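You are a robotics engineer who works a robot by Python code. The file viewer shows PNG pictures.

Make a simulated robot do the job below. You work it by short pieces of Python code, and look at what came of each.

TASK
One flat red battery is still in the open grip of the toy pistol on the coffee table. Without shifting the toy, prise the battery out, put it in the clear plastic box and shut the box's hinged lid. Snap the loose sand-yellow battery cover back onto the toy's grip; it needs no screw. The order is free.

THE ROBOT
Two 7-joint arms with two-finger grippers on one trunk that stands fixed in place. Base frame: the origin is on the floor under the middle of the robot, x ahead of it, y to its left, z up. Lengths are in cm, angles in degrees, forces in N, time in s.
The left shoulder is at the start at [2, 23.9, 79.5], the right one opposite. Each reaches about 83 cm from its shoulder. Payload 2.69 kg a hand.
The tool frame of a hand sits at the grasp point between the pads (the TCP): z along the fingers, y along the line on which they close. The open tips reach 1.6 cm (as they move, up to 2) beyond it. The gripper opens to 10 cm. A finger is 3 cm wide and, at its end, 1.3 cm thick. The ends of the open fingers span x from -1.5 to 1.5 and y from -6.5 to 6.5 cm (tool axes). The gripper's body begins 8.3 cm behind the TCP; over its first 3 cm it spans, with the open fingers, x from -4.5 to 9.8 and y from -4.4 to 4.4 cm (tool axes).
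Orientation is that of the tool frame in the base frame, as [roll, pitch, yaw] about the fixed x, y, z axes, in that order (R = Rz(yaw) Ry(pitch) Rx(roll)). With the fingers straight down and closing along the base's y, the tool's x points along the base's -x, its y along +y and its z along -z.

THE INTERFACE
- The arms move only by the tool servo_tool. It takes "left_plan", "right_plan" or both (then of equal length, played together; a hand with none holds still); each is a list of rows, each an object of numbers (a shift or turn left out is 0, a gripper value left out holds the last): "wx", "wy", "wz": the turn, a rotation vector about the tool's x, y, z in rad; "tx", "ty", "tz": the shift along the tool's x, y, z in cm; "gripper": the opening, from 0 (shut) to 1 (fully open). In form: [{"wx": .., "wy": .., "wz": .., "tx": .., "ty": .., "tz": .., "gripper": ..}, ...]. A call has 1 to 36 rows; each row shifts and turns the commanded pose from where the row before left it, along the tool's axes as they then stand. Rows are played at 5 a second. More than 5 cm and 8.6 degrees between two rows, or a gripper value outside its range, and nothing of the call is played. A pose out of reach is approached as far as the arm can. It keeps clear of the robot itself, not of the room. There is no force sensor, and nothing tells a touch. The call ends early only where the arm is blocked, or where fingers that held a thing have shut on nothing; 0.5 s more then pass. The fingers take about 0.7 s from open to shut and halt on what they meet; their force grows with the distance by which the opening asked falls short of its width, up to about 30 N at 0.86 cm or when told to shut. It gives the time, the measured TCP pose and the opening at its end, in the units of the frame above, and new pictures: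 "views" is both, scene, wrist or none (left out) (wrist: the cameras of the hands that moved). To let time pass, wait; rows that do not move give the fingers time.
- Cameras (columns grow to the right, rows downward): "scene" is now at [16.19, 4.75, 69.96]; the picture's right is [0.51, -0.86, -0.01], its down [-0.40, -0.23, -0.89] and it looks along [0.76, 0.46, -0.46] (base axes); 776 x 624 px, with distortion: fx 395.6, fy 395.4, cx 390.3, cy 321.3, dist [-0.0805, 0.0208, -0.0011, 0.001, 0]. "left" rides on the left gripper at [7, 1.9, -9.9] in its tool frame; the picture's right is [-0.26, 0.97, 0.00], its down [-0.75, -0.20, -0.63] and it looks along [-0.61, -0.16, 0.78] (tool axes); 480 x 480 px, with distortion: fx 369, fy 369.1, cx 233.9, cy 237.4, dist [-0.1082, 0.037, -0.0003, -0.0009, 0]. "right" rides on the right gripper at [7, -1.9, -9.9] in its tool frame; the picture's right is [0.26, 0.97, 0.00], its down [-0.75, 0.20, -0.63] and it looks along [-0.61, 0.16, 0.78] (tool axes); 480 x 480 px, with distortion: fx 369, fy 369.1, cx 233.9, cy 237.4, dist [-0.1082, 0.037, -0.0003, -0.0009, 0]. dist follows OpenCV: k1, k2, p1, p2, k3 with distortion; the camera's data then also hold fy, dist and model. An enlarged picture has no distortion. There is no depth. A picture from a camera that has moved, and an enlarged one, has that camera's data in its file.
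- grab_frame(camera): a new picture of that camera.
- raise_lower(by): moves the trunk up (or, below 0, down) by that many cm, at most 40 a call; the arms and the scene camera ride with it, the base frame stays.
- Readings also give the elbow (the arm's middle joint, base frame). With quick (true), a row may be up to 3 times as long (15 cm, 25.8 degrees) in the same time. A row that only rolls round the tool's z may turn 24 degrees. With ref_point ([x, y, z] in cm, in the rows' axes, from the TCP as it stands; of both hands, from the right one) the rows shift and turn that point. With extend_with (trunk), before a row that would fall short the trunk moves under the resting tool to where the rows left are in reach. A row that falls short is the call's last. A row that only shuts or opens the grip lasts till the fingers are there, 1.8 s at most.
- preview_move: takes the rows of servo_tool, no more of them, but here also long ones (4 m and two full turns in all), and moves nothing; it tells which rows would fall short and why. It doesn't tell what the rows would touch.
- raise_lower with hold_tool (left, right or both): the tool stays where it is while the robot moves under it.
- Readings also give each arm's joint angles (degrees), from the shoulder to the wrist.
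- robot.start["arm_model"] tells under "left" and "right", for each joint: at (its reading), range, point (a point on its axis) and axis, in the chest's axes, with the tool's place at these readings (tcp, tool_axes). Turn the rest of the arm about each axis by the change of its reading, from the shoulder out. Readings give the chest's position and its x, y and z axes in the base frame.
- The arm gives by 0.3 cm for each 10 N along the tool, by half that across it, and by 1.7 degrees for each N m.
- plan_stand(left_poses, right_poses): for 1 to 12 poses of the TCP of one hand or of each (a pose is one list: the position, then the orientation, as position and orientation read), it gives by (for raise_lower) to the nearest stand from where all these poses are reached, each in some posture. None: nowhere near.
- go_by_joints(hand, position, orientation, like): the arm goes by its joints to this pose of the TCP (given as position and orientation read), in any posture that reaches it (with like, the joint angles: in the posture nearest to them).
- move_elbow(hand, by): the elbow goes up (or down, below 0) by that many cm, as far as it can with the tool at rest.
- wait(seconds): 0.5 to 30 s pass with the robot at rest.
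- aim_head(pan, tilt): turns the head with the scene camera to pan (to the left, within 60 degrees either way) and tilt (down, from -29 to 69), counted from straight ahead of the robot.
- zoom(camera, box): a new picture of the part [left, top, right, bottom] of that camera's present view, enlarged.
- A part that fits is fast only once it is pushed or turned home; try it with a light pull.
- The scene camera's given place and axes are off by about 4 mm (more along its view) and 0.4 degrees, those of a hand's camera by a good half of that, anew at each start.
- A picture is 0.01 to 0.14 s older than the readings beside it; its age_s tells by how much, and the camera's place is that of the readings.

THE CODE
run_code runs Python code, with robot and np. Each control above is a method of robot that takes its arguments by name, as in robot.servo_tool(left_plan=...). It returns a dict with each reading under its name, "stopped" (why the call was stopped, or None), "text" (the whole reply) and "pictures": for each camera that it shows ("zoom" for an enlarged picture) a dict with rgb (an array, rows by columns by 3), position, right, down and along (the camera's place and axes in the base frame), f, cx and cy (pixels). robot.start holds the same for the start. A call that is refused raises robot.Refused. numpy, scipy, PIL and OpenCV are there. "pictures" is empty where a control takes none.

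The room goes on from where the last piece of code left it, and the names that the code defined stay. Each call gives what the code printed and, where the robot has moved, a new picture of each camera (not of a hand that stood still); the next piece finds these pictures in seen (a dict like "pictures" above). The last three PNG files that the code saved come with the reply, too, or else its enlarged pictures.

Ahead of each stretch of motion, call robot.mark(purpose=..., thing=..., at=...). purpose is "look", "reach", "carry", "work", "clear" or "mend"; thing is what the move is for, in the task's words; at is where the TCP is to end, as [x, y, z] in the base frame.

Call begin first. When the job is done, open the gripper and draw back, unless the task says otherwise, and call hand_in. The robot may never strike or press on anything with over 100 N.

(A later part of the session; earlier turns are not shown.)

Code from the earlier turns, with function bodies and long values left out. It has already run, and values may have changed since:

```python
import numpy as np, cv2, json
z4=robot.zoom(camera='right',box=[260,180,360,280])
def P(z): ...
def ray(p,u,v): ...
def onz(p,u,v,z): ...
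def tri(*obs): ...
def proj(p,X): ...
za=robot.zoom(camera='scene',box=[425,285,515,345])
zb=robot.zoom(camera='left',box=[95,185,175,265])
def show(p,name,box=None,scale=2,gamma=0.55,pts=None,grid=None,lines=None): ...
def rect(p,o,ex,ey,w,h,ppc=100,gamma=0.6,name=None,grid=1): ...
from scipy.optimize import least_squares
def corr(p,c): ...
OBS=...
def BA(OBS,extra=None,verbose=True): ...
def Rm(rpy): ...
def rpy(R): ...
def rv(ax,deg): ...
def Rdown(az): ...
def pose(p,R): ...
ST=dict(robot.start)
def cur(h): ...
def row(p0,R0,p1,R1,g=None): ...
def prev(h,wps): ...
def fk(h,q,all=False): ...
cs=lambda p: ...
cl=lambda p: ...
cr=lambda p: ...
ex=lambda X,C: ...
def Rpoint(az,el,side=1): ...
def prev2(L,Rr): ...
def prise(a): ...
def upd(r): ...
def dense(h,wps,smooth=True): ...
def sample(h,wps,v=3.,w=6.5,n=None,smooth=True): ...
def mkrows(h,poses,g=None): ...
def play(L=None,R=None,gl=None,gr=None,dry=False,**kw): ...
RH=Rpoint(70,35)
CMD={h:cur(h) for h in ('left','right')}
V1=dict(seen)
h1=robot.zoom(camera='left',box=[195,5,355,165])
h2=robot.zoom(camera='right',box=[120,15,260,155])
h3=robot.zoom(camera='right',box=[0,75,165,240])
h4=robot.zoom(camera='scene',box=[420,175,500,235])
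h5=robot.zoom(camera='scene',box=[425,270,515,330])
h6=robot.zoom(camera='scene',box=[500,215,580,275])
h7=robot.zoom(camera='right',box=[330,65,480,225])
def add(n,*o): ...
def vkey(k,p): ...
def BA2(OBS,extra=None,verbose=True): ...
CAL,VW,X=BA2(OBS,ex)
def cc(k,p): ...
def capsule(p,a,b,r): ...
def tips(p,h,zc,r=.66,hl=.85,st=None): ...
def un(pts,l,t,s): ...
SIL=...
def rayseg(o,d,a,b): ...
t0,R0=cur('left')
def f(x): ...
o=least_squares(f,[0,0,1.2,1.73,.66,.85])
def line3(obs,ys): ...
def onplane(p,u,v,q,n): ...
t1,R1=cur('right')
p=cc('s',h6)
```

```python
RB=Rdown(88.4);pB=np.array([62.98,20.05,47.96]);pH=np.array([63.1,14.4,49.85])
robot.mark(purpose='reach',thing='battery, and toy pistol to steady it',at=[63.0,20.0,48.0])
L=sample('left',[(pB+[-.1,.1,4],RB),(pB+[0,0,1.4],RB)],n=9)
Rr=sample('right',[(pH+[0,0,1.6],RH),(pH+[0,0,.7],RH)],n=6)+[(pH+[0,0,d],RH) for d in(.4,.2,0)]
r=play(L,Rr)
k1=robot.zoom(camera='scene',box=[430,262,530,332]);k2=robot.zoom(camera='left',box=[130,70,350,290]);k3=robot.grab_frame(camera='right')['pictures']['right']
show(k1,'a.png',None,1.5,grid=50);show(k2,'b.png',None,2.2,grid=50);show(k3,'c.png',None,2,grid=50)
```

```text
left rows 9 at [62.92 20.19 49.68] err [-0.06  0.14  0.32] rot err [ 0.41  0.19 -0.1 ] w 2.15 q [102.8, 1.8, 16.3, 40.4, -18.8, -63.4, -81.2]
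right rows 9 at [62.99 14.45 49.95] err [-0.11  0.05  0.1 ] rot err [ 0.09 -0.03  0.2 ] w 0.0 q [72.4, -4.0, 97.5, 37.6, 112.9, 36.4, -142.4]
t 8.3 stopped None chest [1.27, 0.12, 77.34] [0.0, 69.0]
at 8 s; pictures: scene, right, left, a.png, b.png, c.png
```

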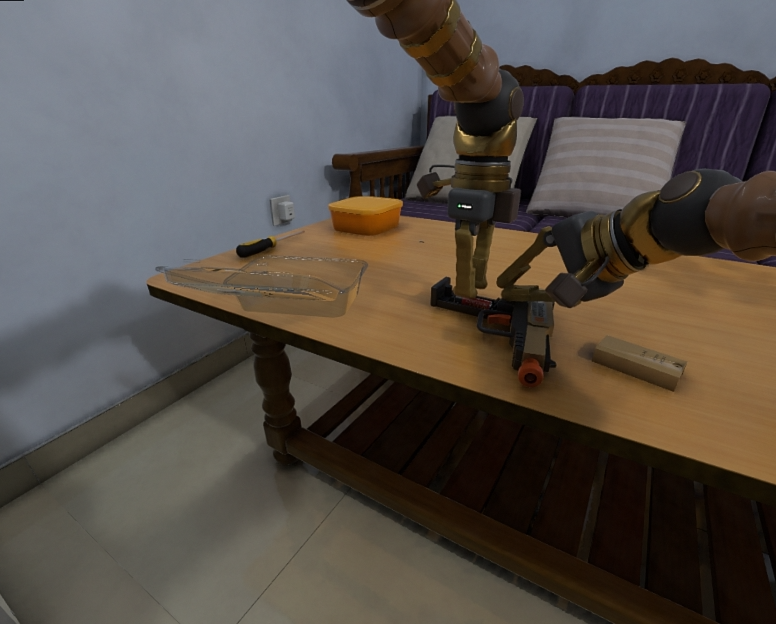

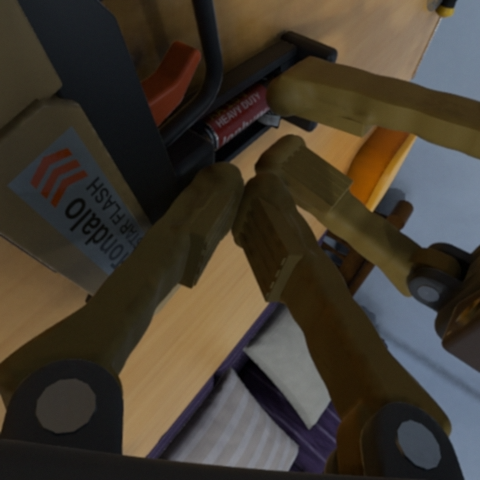

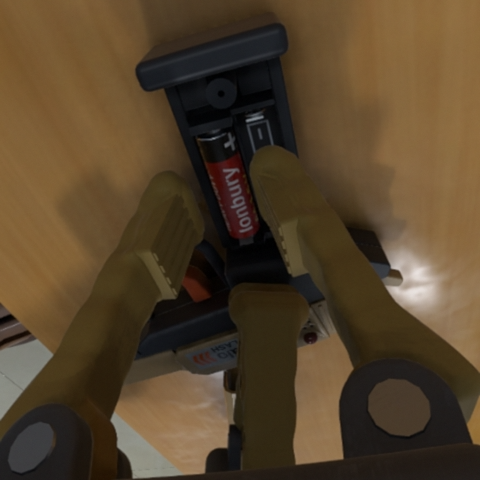

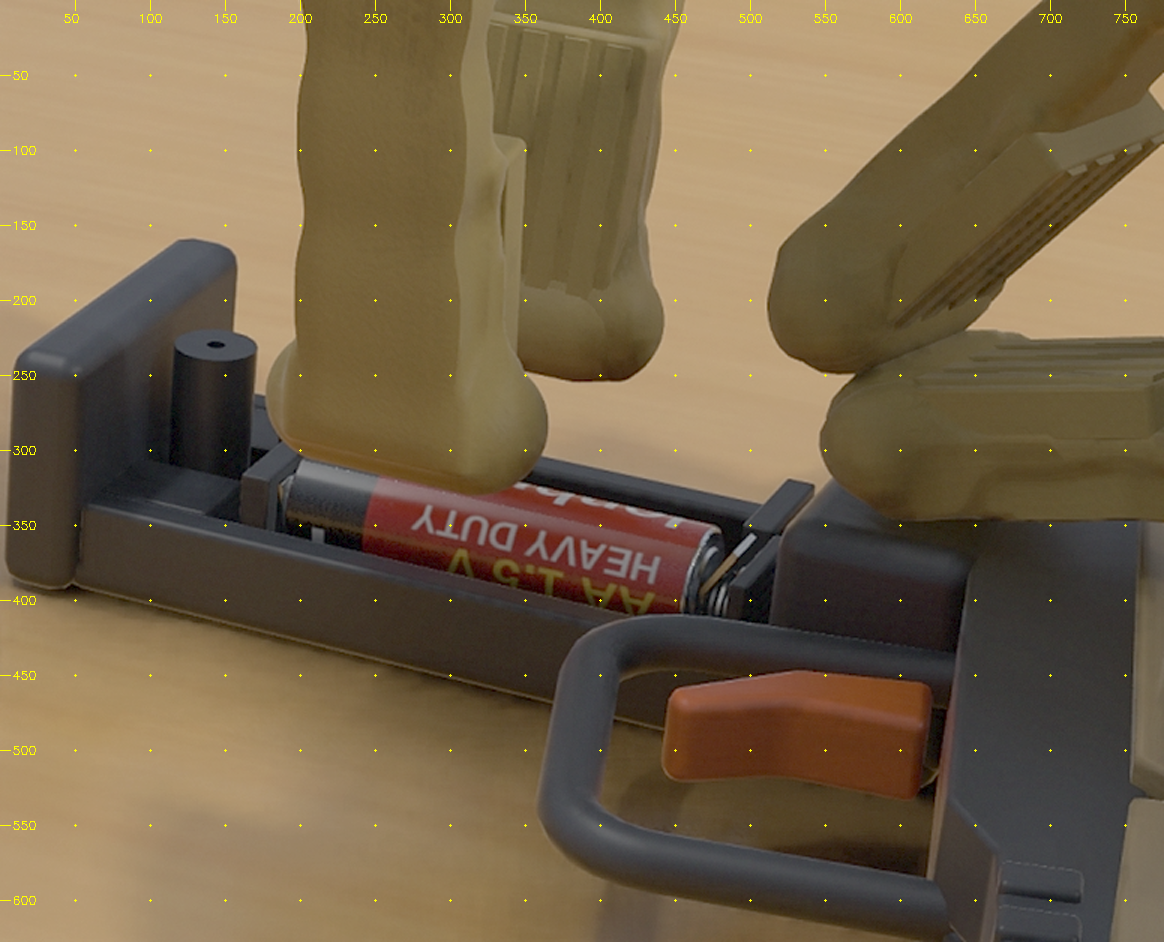

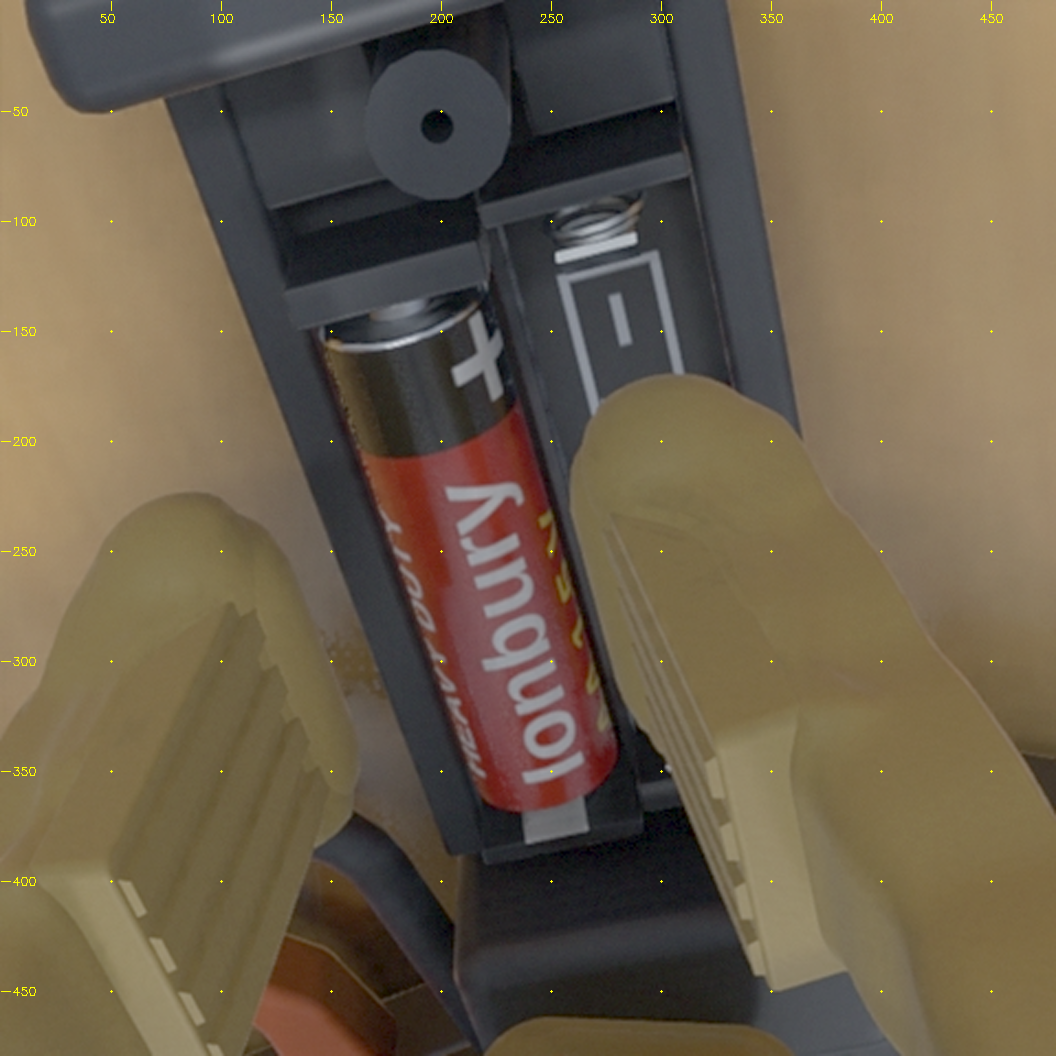

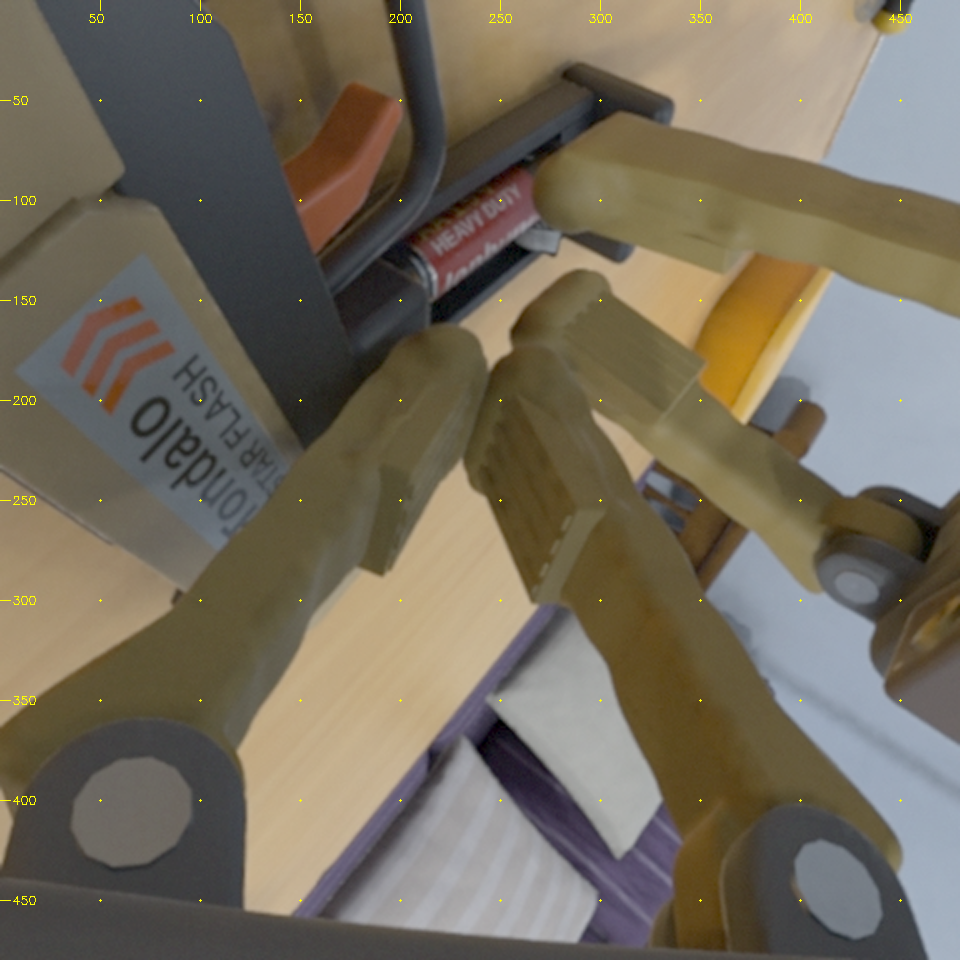

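```python
def reg(k,p,obs,sv=(.08,.1)):
    s=np.array([sv[0]]*3+[sv[1]]*3)
    def f(x): 
        q=corr(p,CAL[k]+x);return np.r_[x/s,np.concatenate([(proj(q,X[n])[0]-uv)/1.2 for n,uv in obs.items()])]
    o=least_squares(f,np.zeros(6));print(k,'before',f(np.zeros(6))[6:]*1.2,'corr',o.x,'after',o.fun[6:]*1.2);return corr(p,CAL[k]+o.x)
ps=reg('s',k1,{'boss':(143.5,229.5),'pw_no':(161,313),'qw_fi':(525,319)})
pl=reg('l',k2,{'boss':(198.3,57),'pw_no':(128.5,131),'pw_ni':(135,149),'pw_fo':(215,109),'pw_fi':(220,128)})
pr=reg('r',k3,{'lab_nl':(71.5,127.5),'lab_nr':(7.5,185)})
SIL=[(ps,-1,un([(267,388),(285,438),(320,459),(400,477),(480,493),(525,473),(548,425)],0,0,1.5)),
(ps,1,un([(663,320),(650,362),(615,380),(560,379)],0,0,1.5)),
(pl,-1,un([(190,492),(135,515),(235,513),(290,565),(325,645),(357,745)],0,0,2.2)),
(pl,1,un([(675,374),(620,390),(585,430),(570,490),(590,590),(620,680)],0,0,2.2)),
(pr,-1,un([(533,190),(545,220),(575,234),(560,150)],0,0,2)),(pr,1,un([(511,335),(545,290),(582,269)],0,0,2))]
def fitf(SIL,hy=None,h='left'):
    t0,R0=cur(h);hy=hy or ST[h+'_width']/2+.8
    def f(x):
        out=[]
        for p,s,pts in SIL:
            for u,v in pts:
                o,d=ray(p,u,v);out.append(rayseg(o,d,t0+R0@(x+[-.86,s*hy,0]),t0+R0@(x+[.86,s*hy,0]))-.78)
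        return np.array(out)
    o=least_squares(f,[0,0,1.2]);print('offset',o.x,'mid',t0+R0@o.x,o.fun);return o.x
fitf(SIL)
t1,R1=cur('right');print(onplane(ps,596,347,t1+R1[:,0]*.95,R1[:,0]))
```

```text
s before [-0.39 -0.64 -0.47  3.03  0.38 -0.63] corr [-0.01  0.01 -0.02 -0.01  0.   -0.04] after [-0.14 -1.29 -0.3   2.35  0.41 -1.04]
l before [ 2.34 -5.24  1.93 -4.29  2.25 -3.88  4.16 -5.91  3.88 -5.83] corr [ 0.05 -0.06 -0.05  0.03  0.03 -0.01] after [-0.85  0.49 -0.66  0.47 -0.33  0.73  1.18 -0.94  0.92 -1.  ]
r before [ 2.86 -6.84  3.12 -6.07] corr [ 0.06 -0.12 -0.01  0.03  0.01  0.01] after [-0.02 -0.83  0.28  0.27]
offset [ 0.01 -0.13  1.17] mid [62.79 20.21 48.51] [-0.05 -0.    0.04  0.03  0.04  0.02 -0.   -0.04  0.04  0.02  0.06  0.01 -0.05 -0.05  0.02  0.05 -0.    0.   -0.   -0.03 -0.03 -0.   -0.05 -0.07 -0.11 -0.03
  0.01 -0.1  -0.03 -0.02]
[62.19 15.03 47.75]
at 8 s; pictures: none, as the robot has not moved
```

```python
p0=CMD['left'][0].copy();pH=pH+[0,0,-.12]
L=[(p0+np.array([0,-.1,-1.7])*a,RB) for a in(.3,.65,.9,1)]
r=play(L,[(pH,RH)]*4)
z=cur('left')[0][2];print(z)
k1=robot.zoom(camera='scene',box=[430,262,530,332]);k2=robot.zoom(camera='left',box=[130,70,350,290]);k3=robot.zoom(camera='right',box=[180,20,350,190])
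show(k1,'a.png',None,1.5,grid=50);show(k2,'b.png',None,2.2,grid=50);show(k3,'c.png',None,2,grid=50)
```

```text
left rows 4 at [62.86 19.94 47.87] err [-0.12 -0.01  0.21] rot err [ 0.41  0.19 -0.1 ] w 2.15 q [100.6, 1.4, 16.2, 39.2, -18.8, -62.3, -81.2]
right rows 4 at [63.12 14.63 49.96] err [0.02 0.23 0.23] rot err [0.13 0.06 0.2 ] w 0.0 q [72.3, -4.3, 97.7, 37.0, 113.1, 36.5, -142.8]
t 9.5 stopped None chest [1.27, 0.12, 77.34] [0.0, 69.0]
47.87
at 9 s; pictures: scene, left, a.png, b.png, c.png
```

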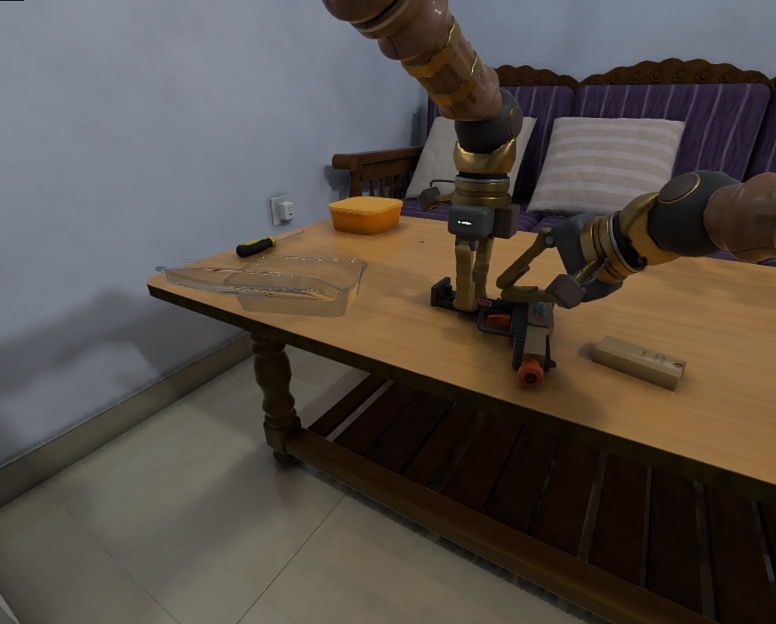

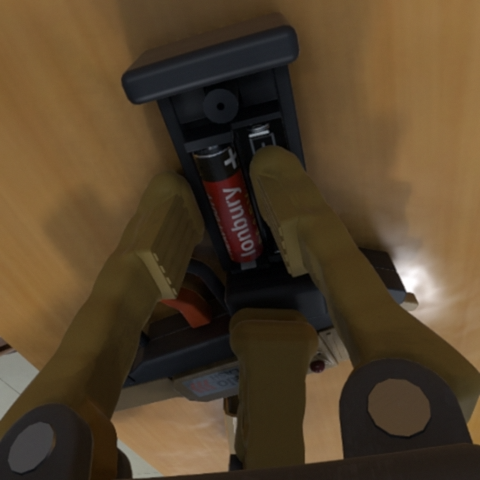

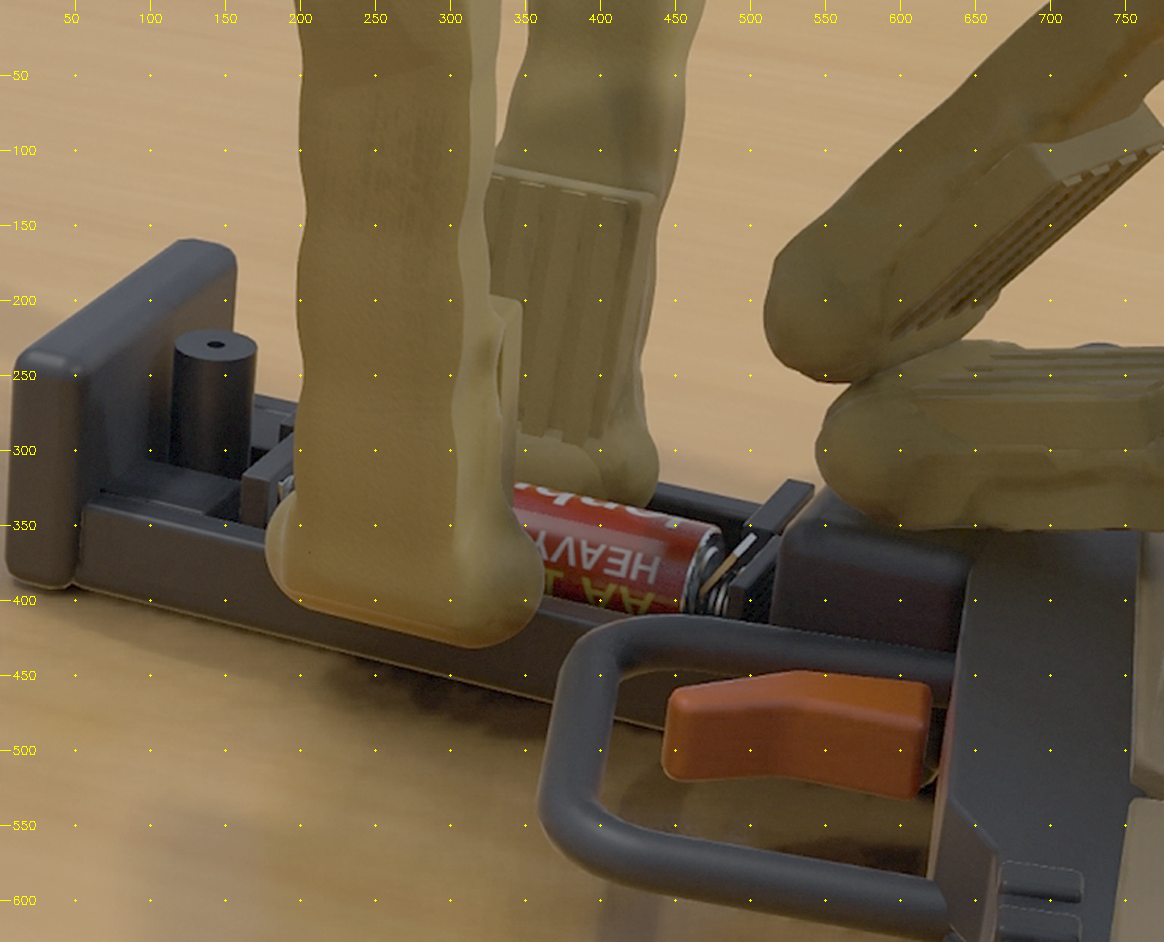

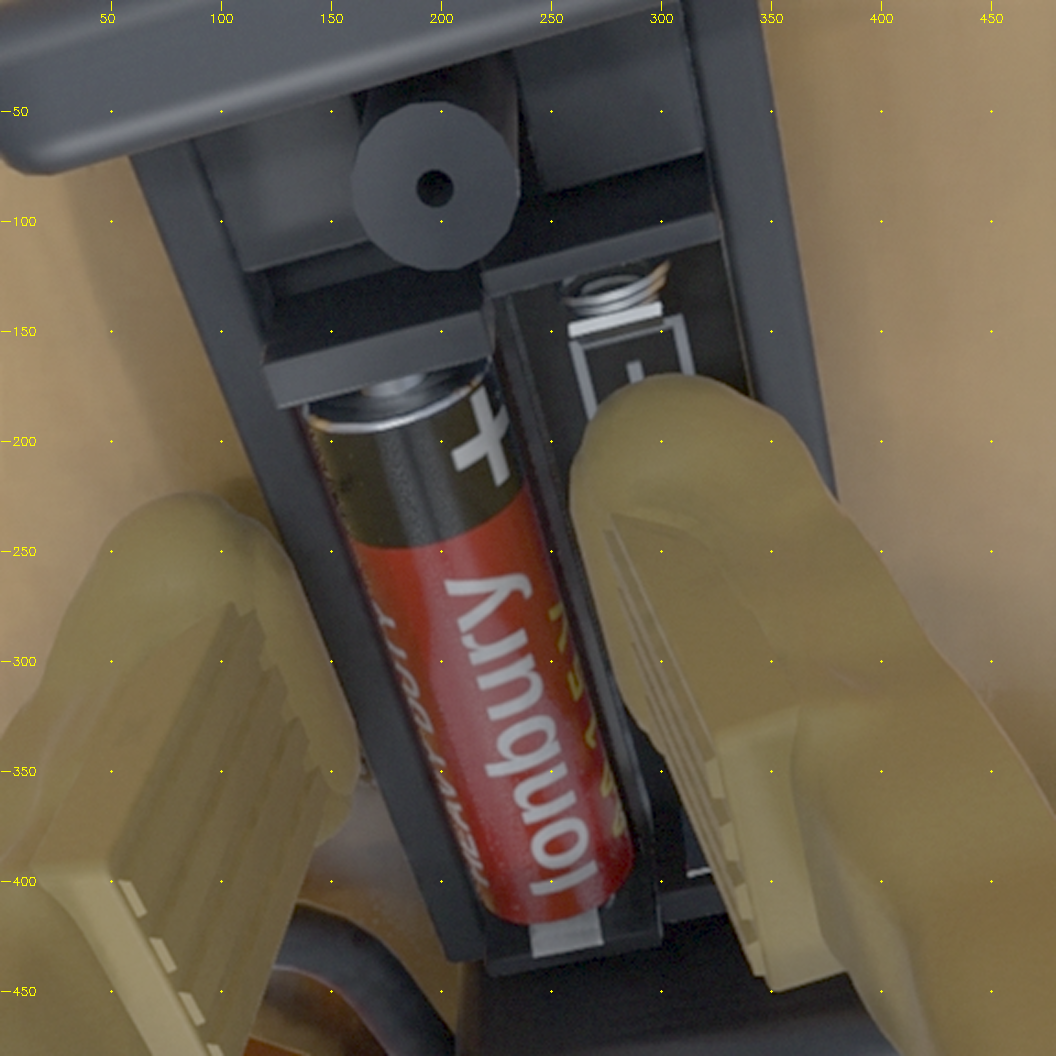

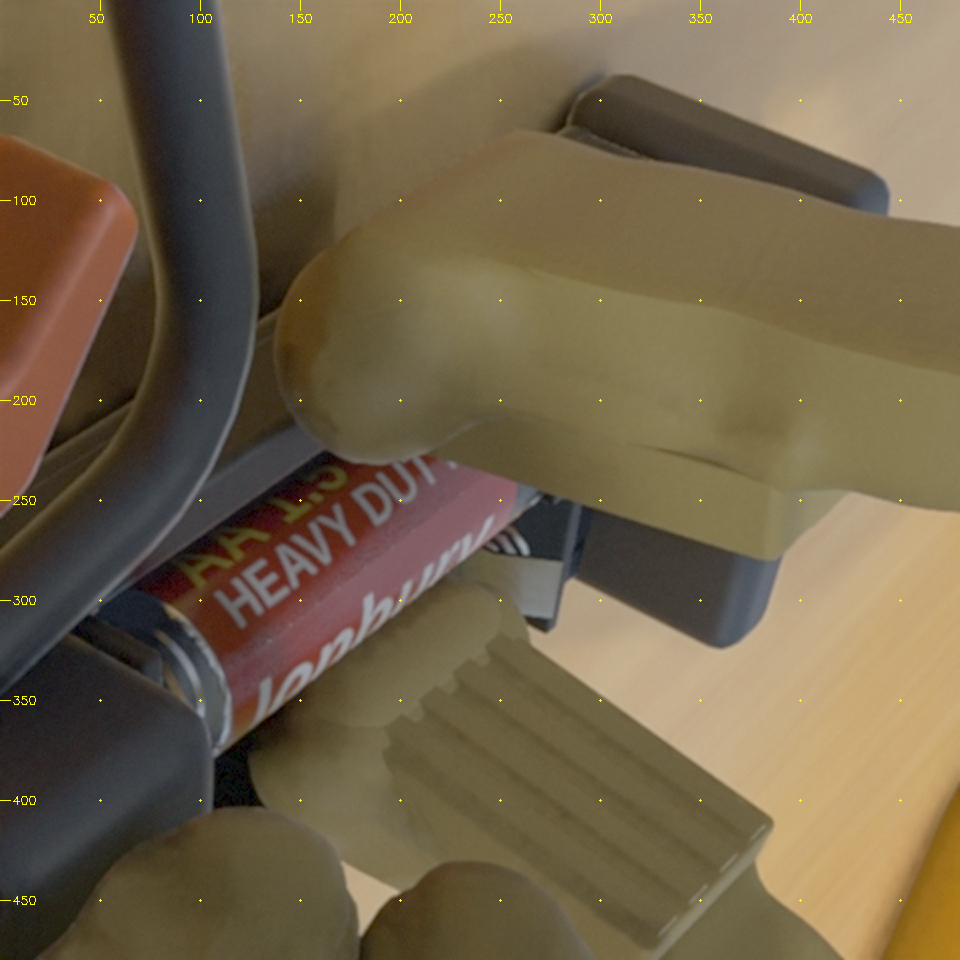

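```python
robot.mark(purpose='work',thing='battery (pinch it; toy pistol held down)',at=[62.9,20.0,47.9])
pH=pH+[0,0,-.25]
r=play([CMD['left']]*3,[(pH,RH)]*3,gl={1:0.})
k1=robot.zoom(camera='scene',box=[430,262,530,332]);k2=robot.zoom(camera='left',box=[130,70,350,290]);k3=robot.zoom(camera='right',box=[180,20,350,190])
show(k1,'a.png',None,1.5,grid=50);show(k2,'b.png',None,2.2,grid=50);show(k3,'c.png',None,2,grid=50)
```

```text
left rows 3 at [62.86 19.87 48.05] err [-0.12 -0.08  0.39] rot err [0.31 0.29 0.  ] w 1.17 q [100.3, 1.3, 16.3, 38.5, -18.8, -62.9, -81.4]
right rows 3 at [63.   14.49 49.86] err [-0.1   0.09  0.38] rot err [ 0.28 -0.1   0.3 ] w 0.0 q [72.1, -4.2, 97.8, 37.1, 113.1, 36.4, -143.1]
t 10.3 stopped None chest [1.24, 0.12, 77.35] [0.0, 69.0]
at 10 s; pictures: scene, left, a.png, b.png, c.png
```

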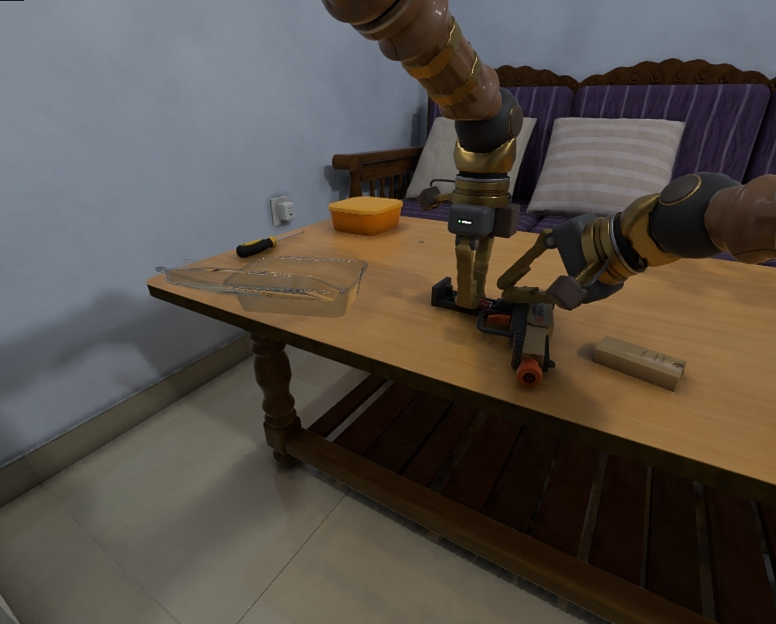

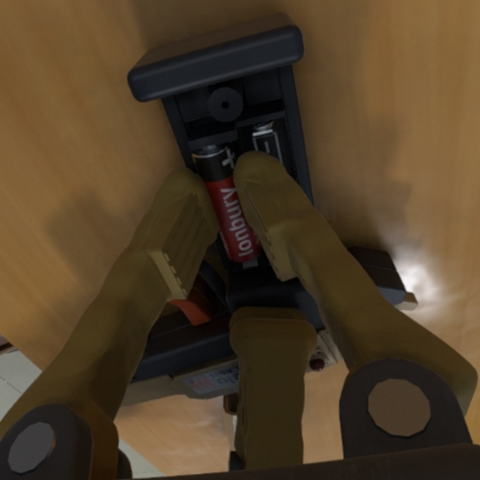

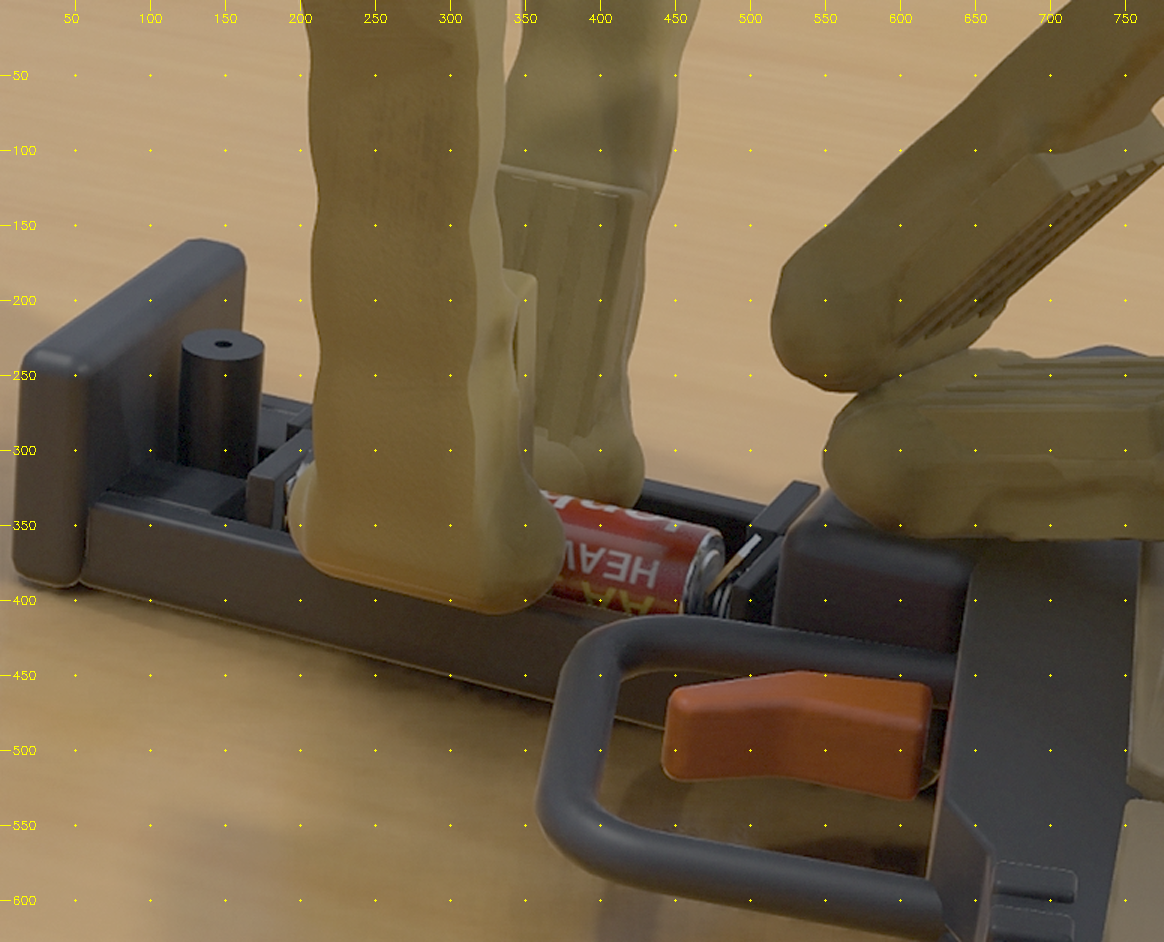

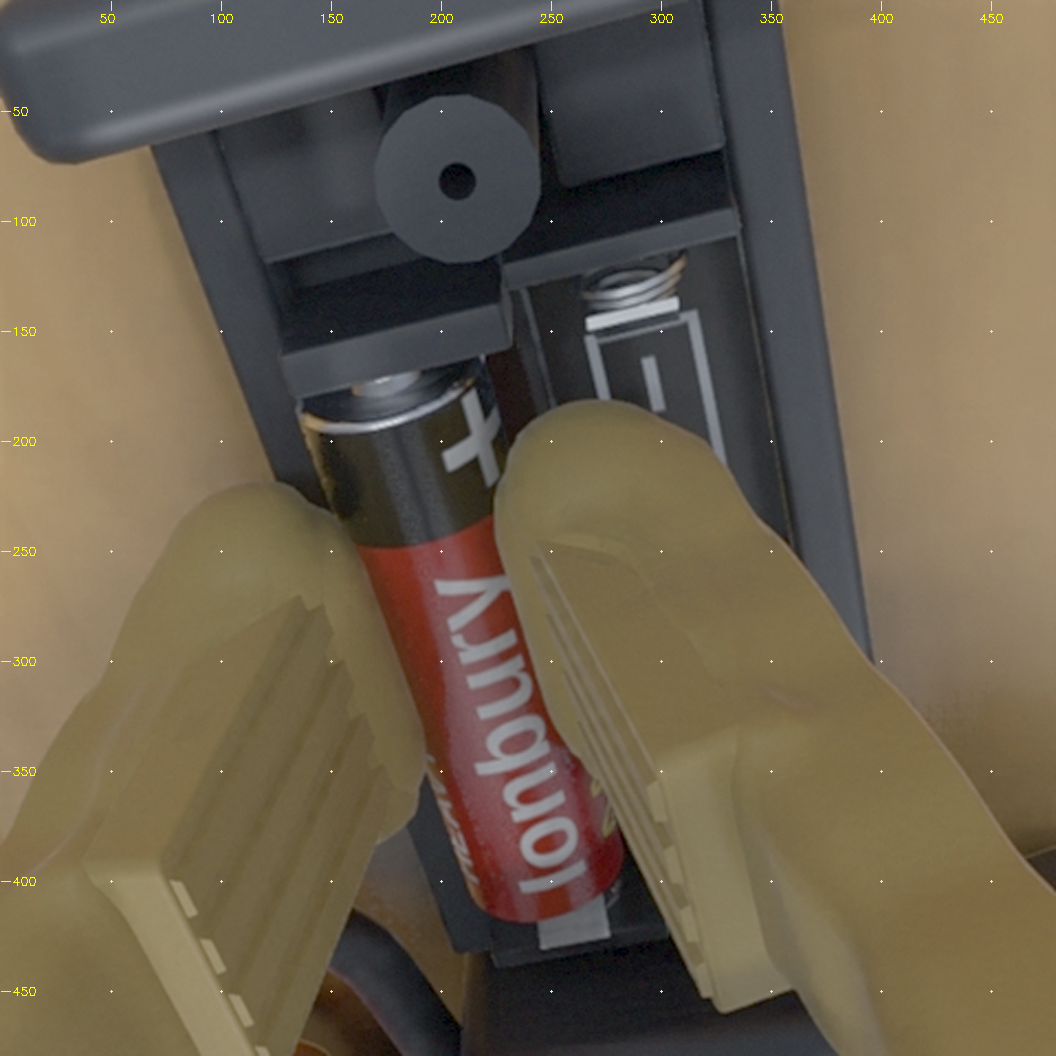

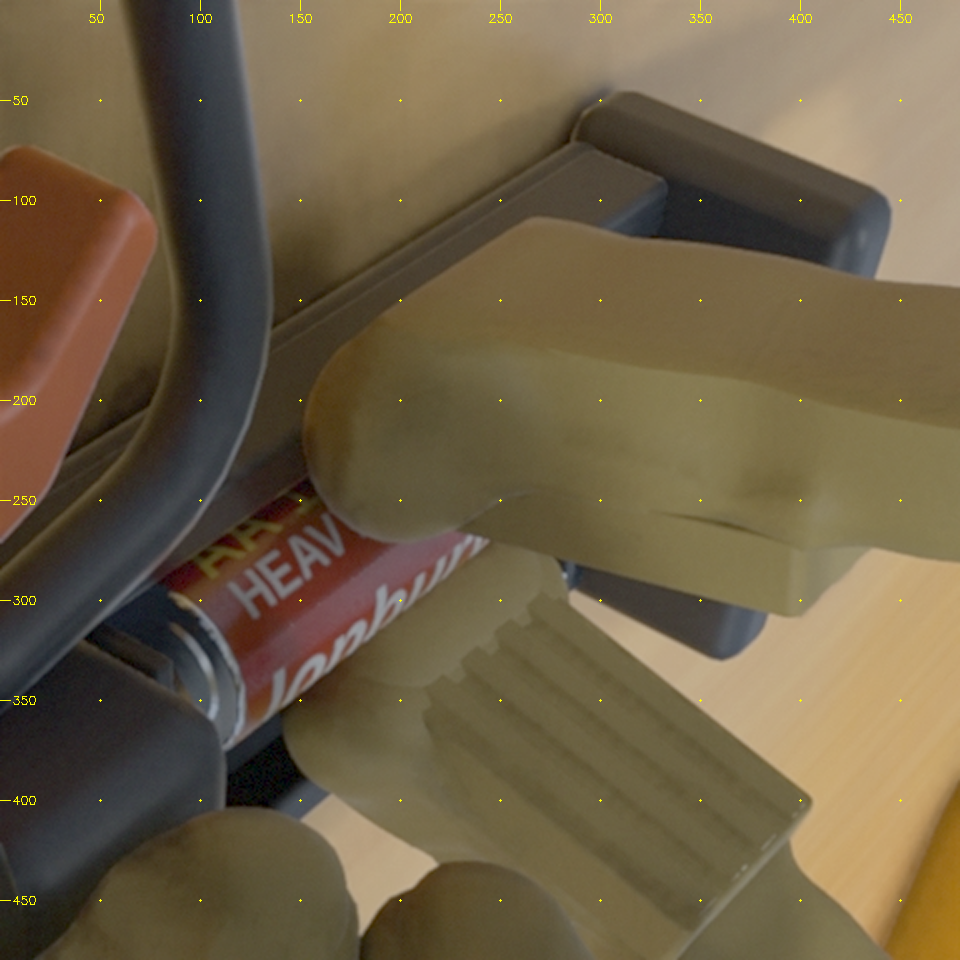

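```python
pG,RG=CMD['left'];piv=pG+np.array([-.08,-2.85,-1.9])
def prise(a,lift=0.): S=rv(RG[:,1],a);return piv+S@(pG-piv)+[0,0,lift],S@RG
robot.mark(purpose='work',thing='battery (prise it out of the grip)',at=[float(a) for a in prise(13,.2)[0]])
pH=pH+[0,0,-.1]
L=[prise(13*a,.2*a) for a in(.1,.25,.45,.65,.85,1)]
r=play(L,[(pH,RH)]*6)
def look3():
    global k1,k2,k3
    k1=robot.zoom(camera='scene',box=[430,262,530,332]);k2=robot.zoom(camera='left',box=[130,70,350,290]);k3=robot.zoom(camera='right',box=[180,20,350,190])
    show(k1,'a.png',None,1.5,grid=50);show(k2,'b.png',None,2,grid=50);show(k3,'c.png',None,2,grid=50)
look3()
```

```text
left rows 6 at [62.93 19.46 48.72] err [-0.04  0.01  0.27] rot err [0.01 0.49 0.11] w 0.02 q [100.0, -5.8, 9.8, 36.1, -23.7, -66.6, -73.8]
right rows 6 at [62.96 14.46 49.86] err [-0.14  0.06  0.48] rot err [ 0.38 -0.14  0.3 ] w 0.0 q [72.1, -3.9, 97.7, 37.5, 113.0, 36.3, -142.8]
t 12.0 stopped None chest [1.24, 0.11, 77.34] [0.0, 69.0]
at 12 s; pictures: scene, left, a.png, b.png, c.png
```

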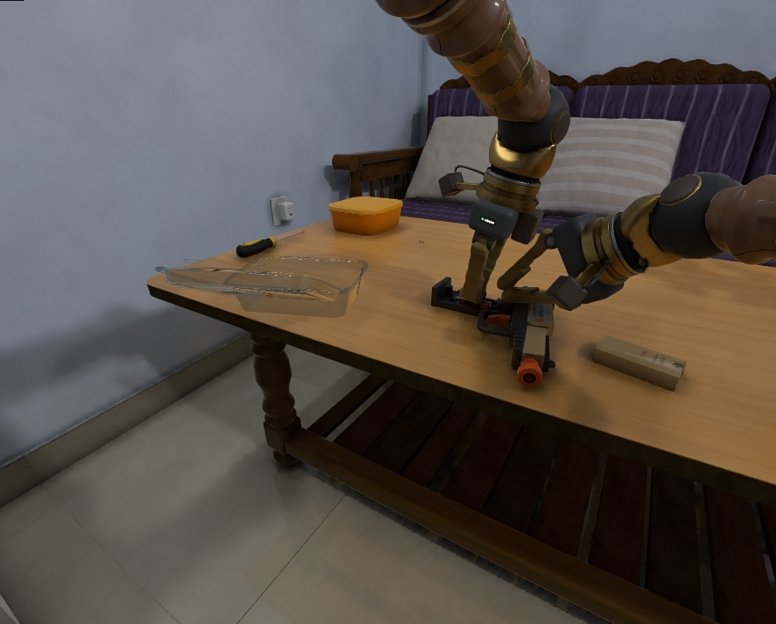

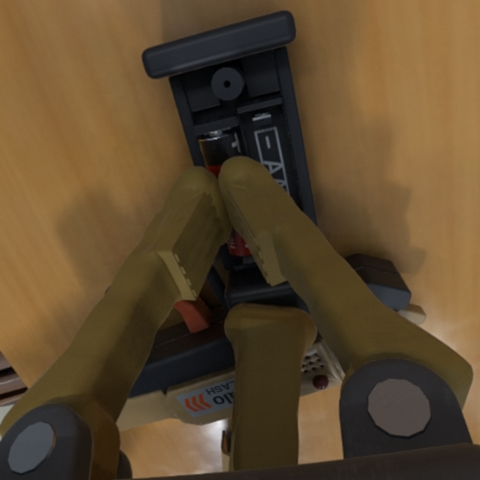

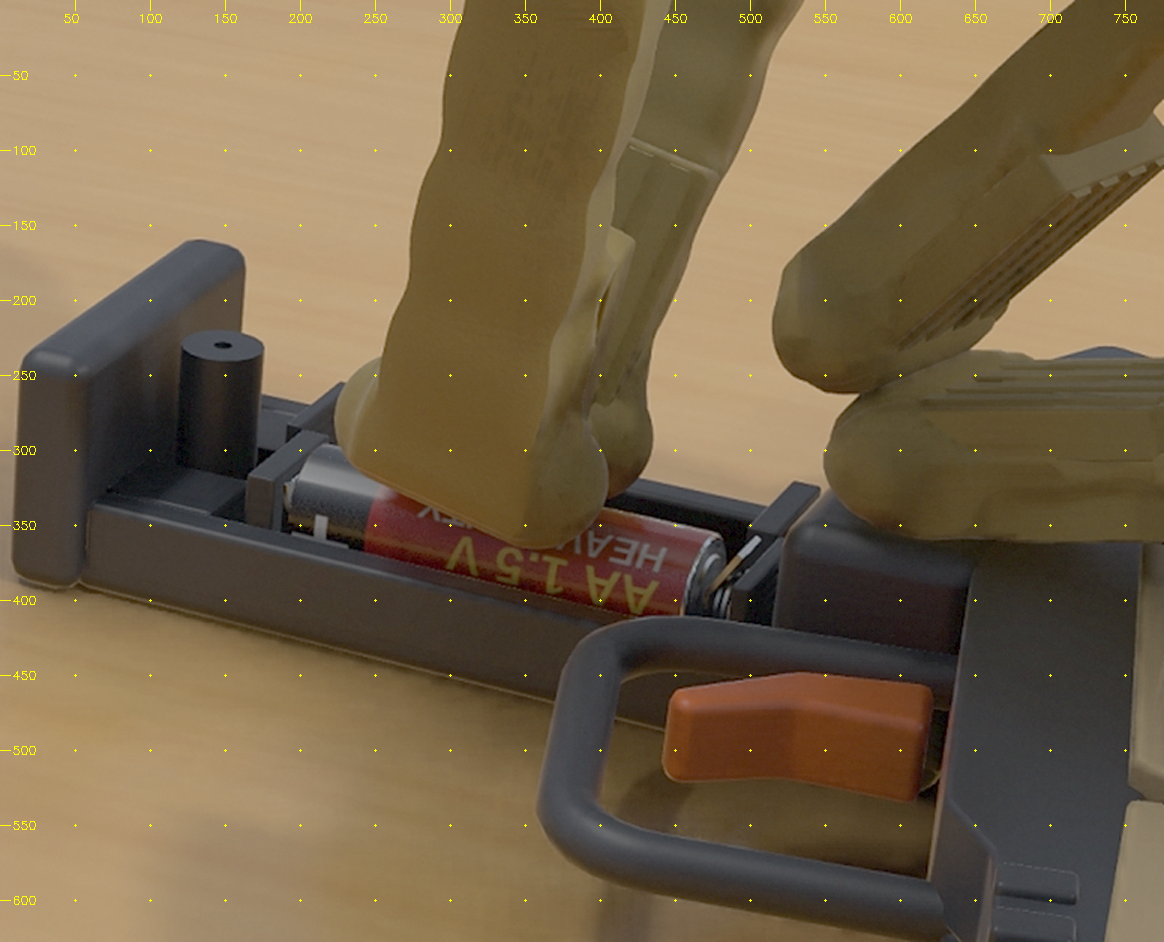

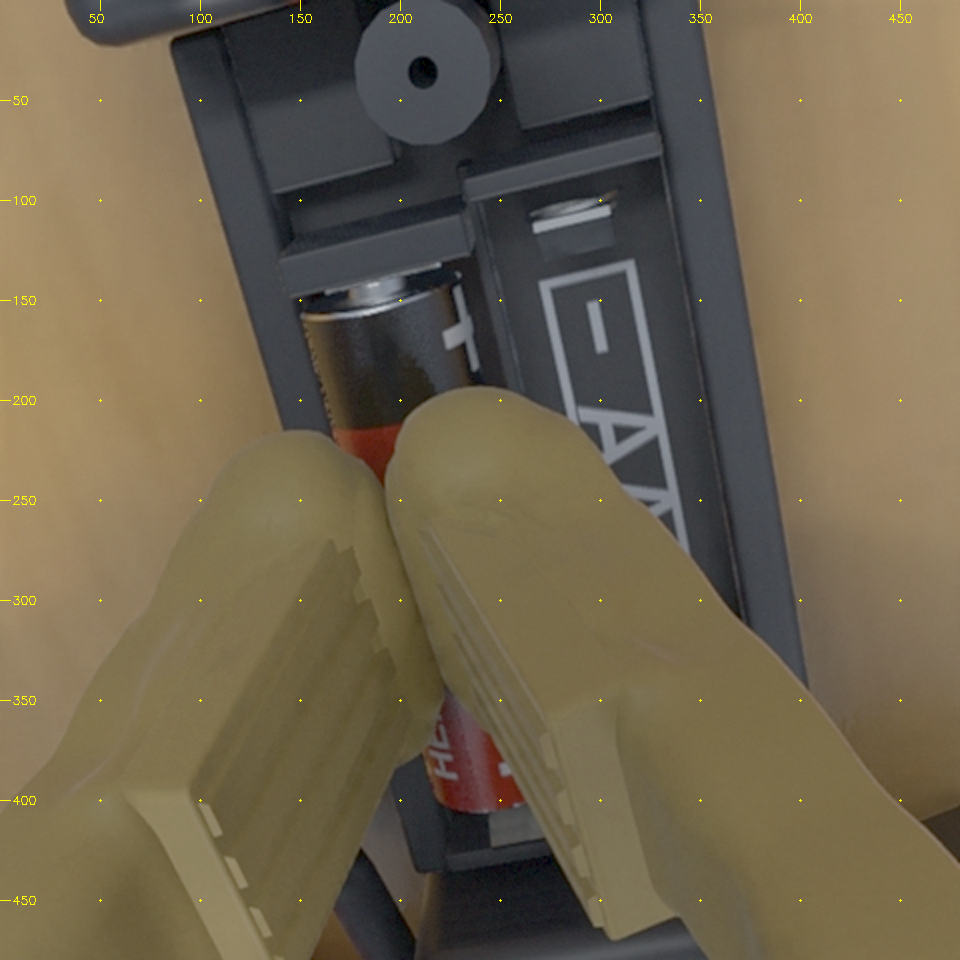

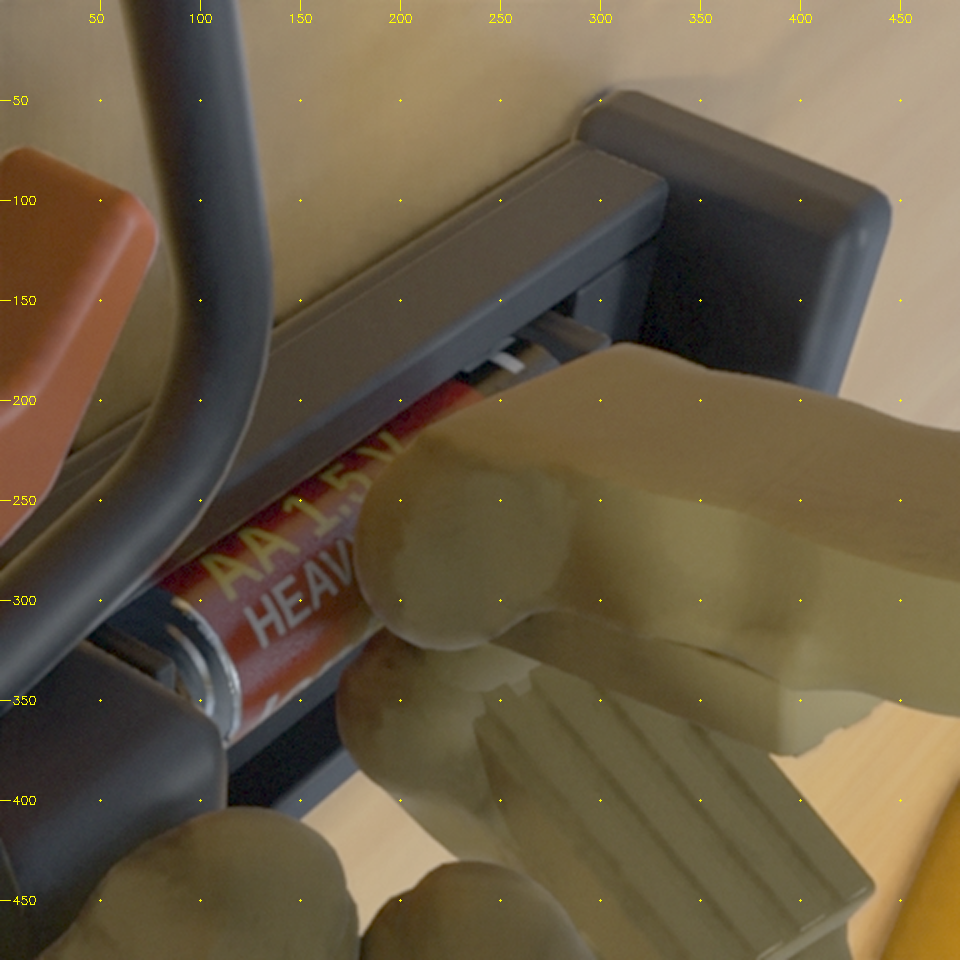

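```python
def toyfit(items,verbose=True):
    c0=np.array([63.,16,46])
    def T(x): return lambda p:c0+np.array([x[0],x[1],0])+(np.array(p)-c0)@rv([0,0,1],x[2]).T
    def f(x):
        out=[x[:3]/[1,1,5]]
        for i,(k,p,obs) in enumerate(items):
            v=x[3+6*i:9+6*i];q=corr(p,CAL[k]+v);out.append(v/(np.array([.03]*3+[.04]*3) if k=='s' else np.array([.08]*3+[.1]*3)))
            out+= [(proj(q,T(x)(X[n]))[0]-uv)/1.2 for n,uv in obs.items()]
        return np.concatenate(out)
    o=least_squares(f,np.zeros(3+6*len(items)))
    if verbose: print('toy',o.x[:3],o.x[3:].reshape(-1,6),'cost',o.cost)
    return T(o.x),[corr(p,CAL[k]+o.x[3+6*i:9+6*i]) for i,(k,p,_) in enumerate(items)]
TT,(ps,pl)=toyfit([('s',k1,{'boss':(148.5,229.7),'pw_no':(165,315),'qw_fi':(529,320.5)}),('l',k2,{'boss':(211.5,36),'pw_no':(139.5,129.5),'pw_ni':(145,148),'pw_fo':(231,107),'pw_fi':(236,127)})])
def circ(c,ax,r):
    ax=ax/np.linalg.norm(ax);e1=np.cross(ax,[0.01,0,1]);e1/=np.linalg.norm(e1);e2=np.cross(ax,e1);t=np.linspace(0,2*np.pi,40);return c+r*(np.outer(np.cos(t),e1)+np.outer(np.sin(t),e2))
BS=[(ps,un([(335,445),(610,509),(705,532)],0,0,1.5)),(pl,un([(303,320),(330,425),(427,760),(461,280),(480,380)],0,0,2))]
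def fb(x):
    a=np.array([x[0],17.1,x[1]]);b=np.array([x[2],22.1,x[3]]);e=(b-a)
    return [rayseg(*ray(p,u,v),a-e,b+e)-.71 for p,pts in BS for u,v in pts]
o=least_squares(fb,[62.7,46.3,62.9,46.45]);print(o.x,o.fun)
SIL=[(ps,-1,un([(335,425),(352,467),(430,505),(520,543),(575,530),(607,480)],0,0,1.5)),
(ps,1,un([(653,440),(640,478)],0,0,1.5)),
(pl,-1,un([(298,430),(240,450),(335,440)],0,0,2)),
(pl,1,un([(482,386),(430,398),(398,435),(385,495),(410,590),(443,685)],0,0,2))]
off=fitf(SIL)
print('wall corner',TT([61.55,20,46.15]),TT([61.57,21.2,46.15]),'tab',TT(X['tab_n']))
a=np.array([o.x[0],17.15,o.x[1]]);b=np.array([o.x[2],22.0,o.x[3]])
show(ps,'a.png',[100,200,600,480],2.4,lines=[circ(a,b-a,.71),circ(b,b-a,.71),TT([[61.47,17,46.15],[61.6,24,46.15]])])
```

```text
toy [ 0.14  0.03 -0.82] [[-0.   -0.02 -0.    0.03 -0.01 -0.01]
 [-0.02  0.05  0.03 -0.02 -0.01 -0.  ]] cost 2.776909994910507
[62.75 46.21 62.93 46.25] [-0.    0.   -0.   -0.02  0.01 -0.01  0.01 -0.03]
offset [ 0.15 -0.2   0.98] mid [62.73 19.83 47.8 ] [-0.05  0.01  0.   -0.01 -0.03  0.01 -0.02  0.04  0.03 -0.03  0.04 -0.    0.02 -0.    0.    0.03  0.02]
wall corner [61.74 20.05 46.15] [61.78 21.25 46.15] tab [64.41 22.3  46.91]
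at 12 s; pictures: a.png
```

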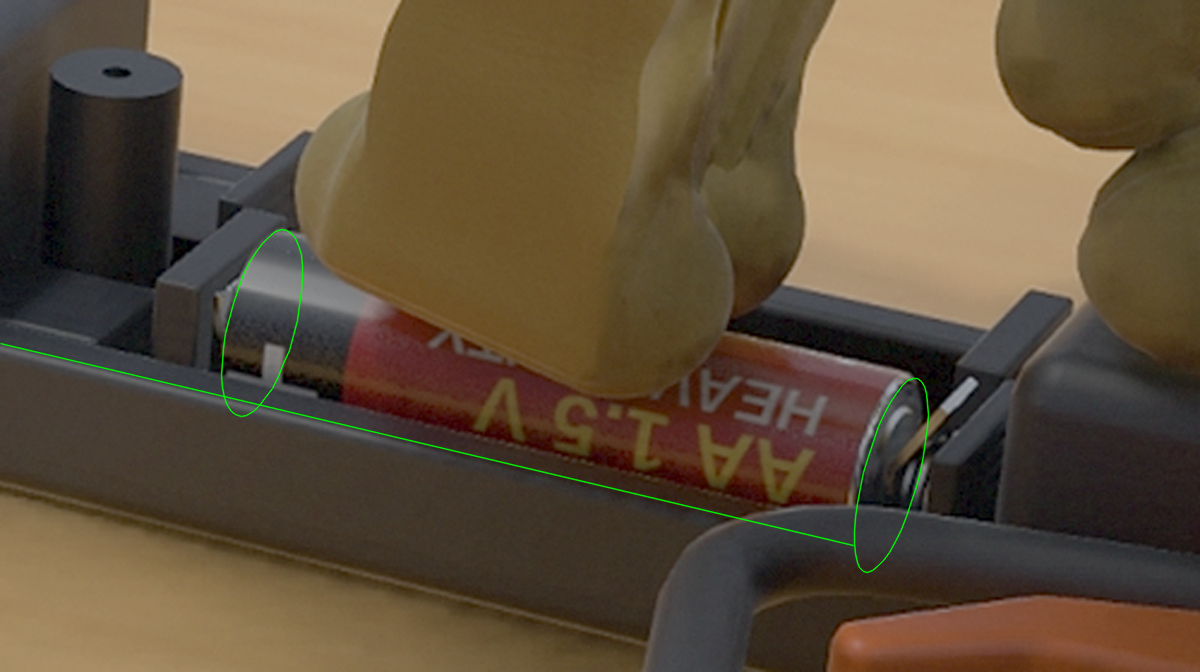

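```python
print('floor label',tri((cc('l',h1),284,214),(cc('r',z4),251,297.5),(cc('r',h2),242,300)))
print('floor label 2',tri((cc('l',h1),308,383),(cc('r',z4),129,268),(cc('l',zb),171,281)))
print('shelf',tri((cc('l',h1),141,191),(cc('r',h2),307.5,141),(cc('s',h5),194,319)))
print('wall end',tri((cc('s',h5),106,311),(cc('r',h2),353,92),(cc('r',z4),383,242)))
q=robot.zoom(camera='left',box=[170,80,300,210]);show(q,'a.png',None,2,gamma=.4)
q=robot.zoom(camera='scene',box=[435,280,485,318]);show(q,'b.png',None,1.4,gamma=.4)
```

```text
floor label (array([64.9 , 21.62, 45.6 ]), array([0.01, 0.02, 0.02]))
floor label 2 (array([64.81, 17.7 , 45.57]), array([0.02, 0.01, 0.03]))
shelf (array([62.04, 23.01, 46.13]), array([0.  , 0.01, 0.01]))
wall end (array([61.6 , 24.31, 46.14]), array([0.04, 0.01, 0.03]))
at 12 s; pictures: a.png, b.png
```

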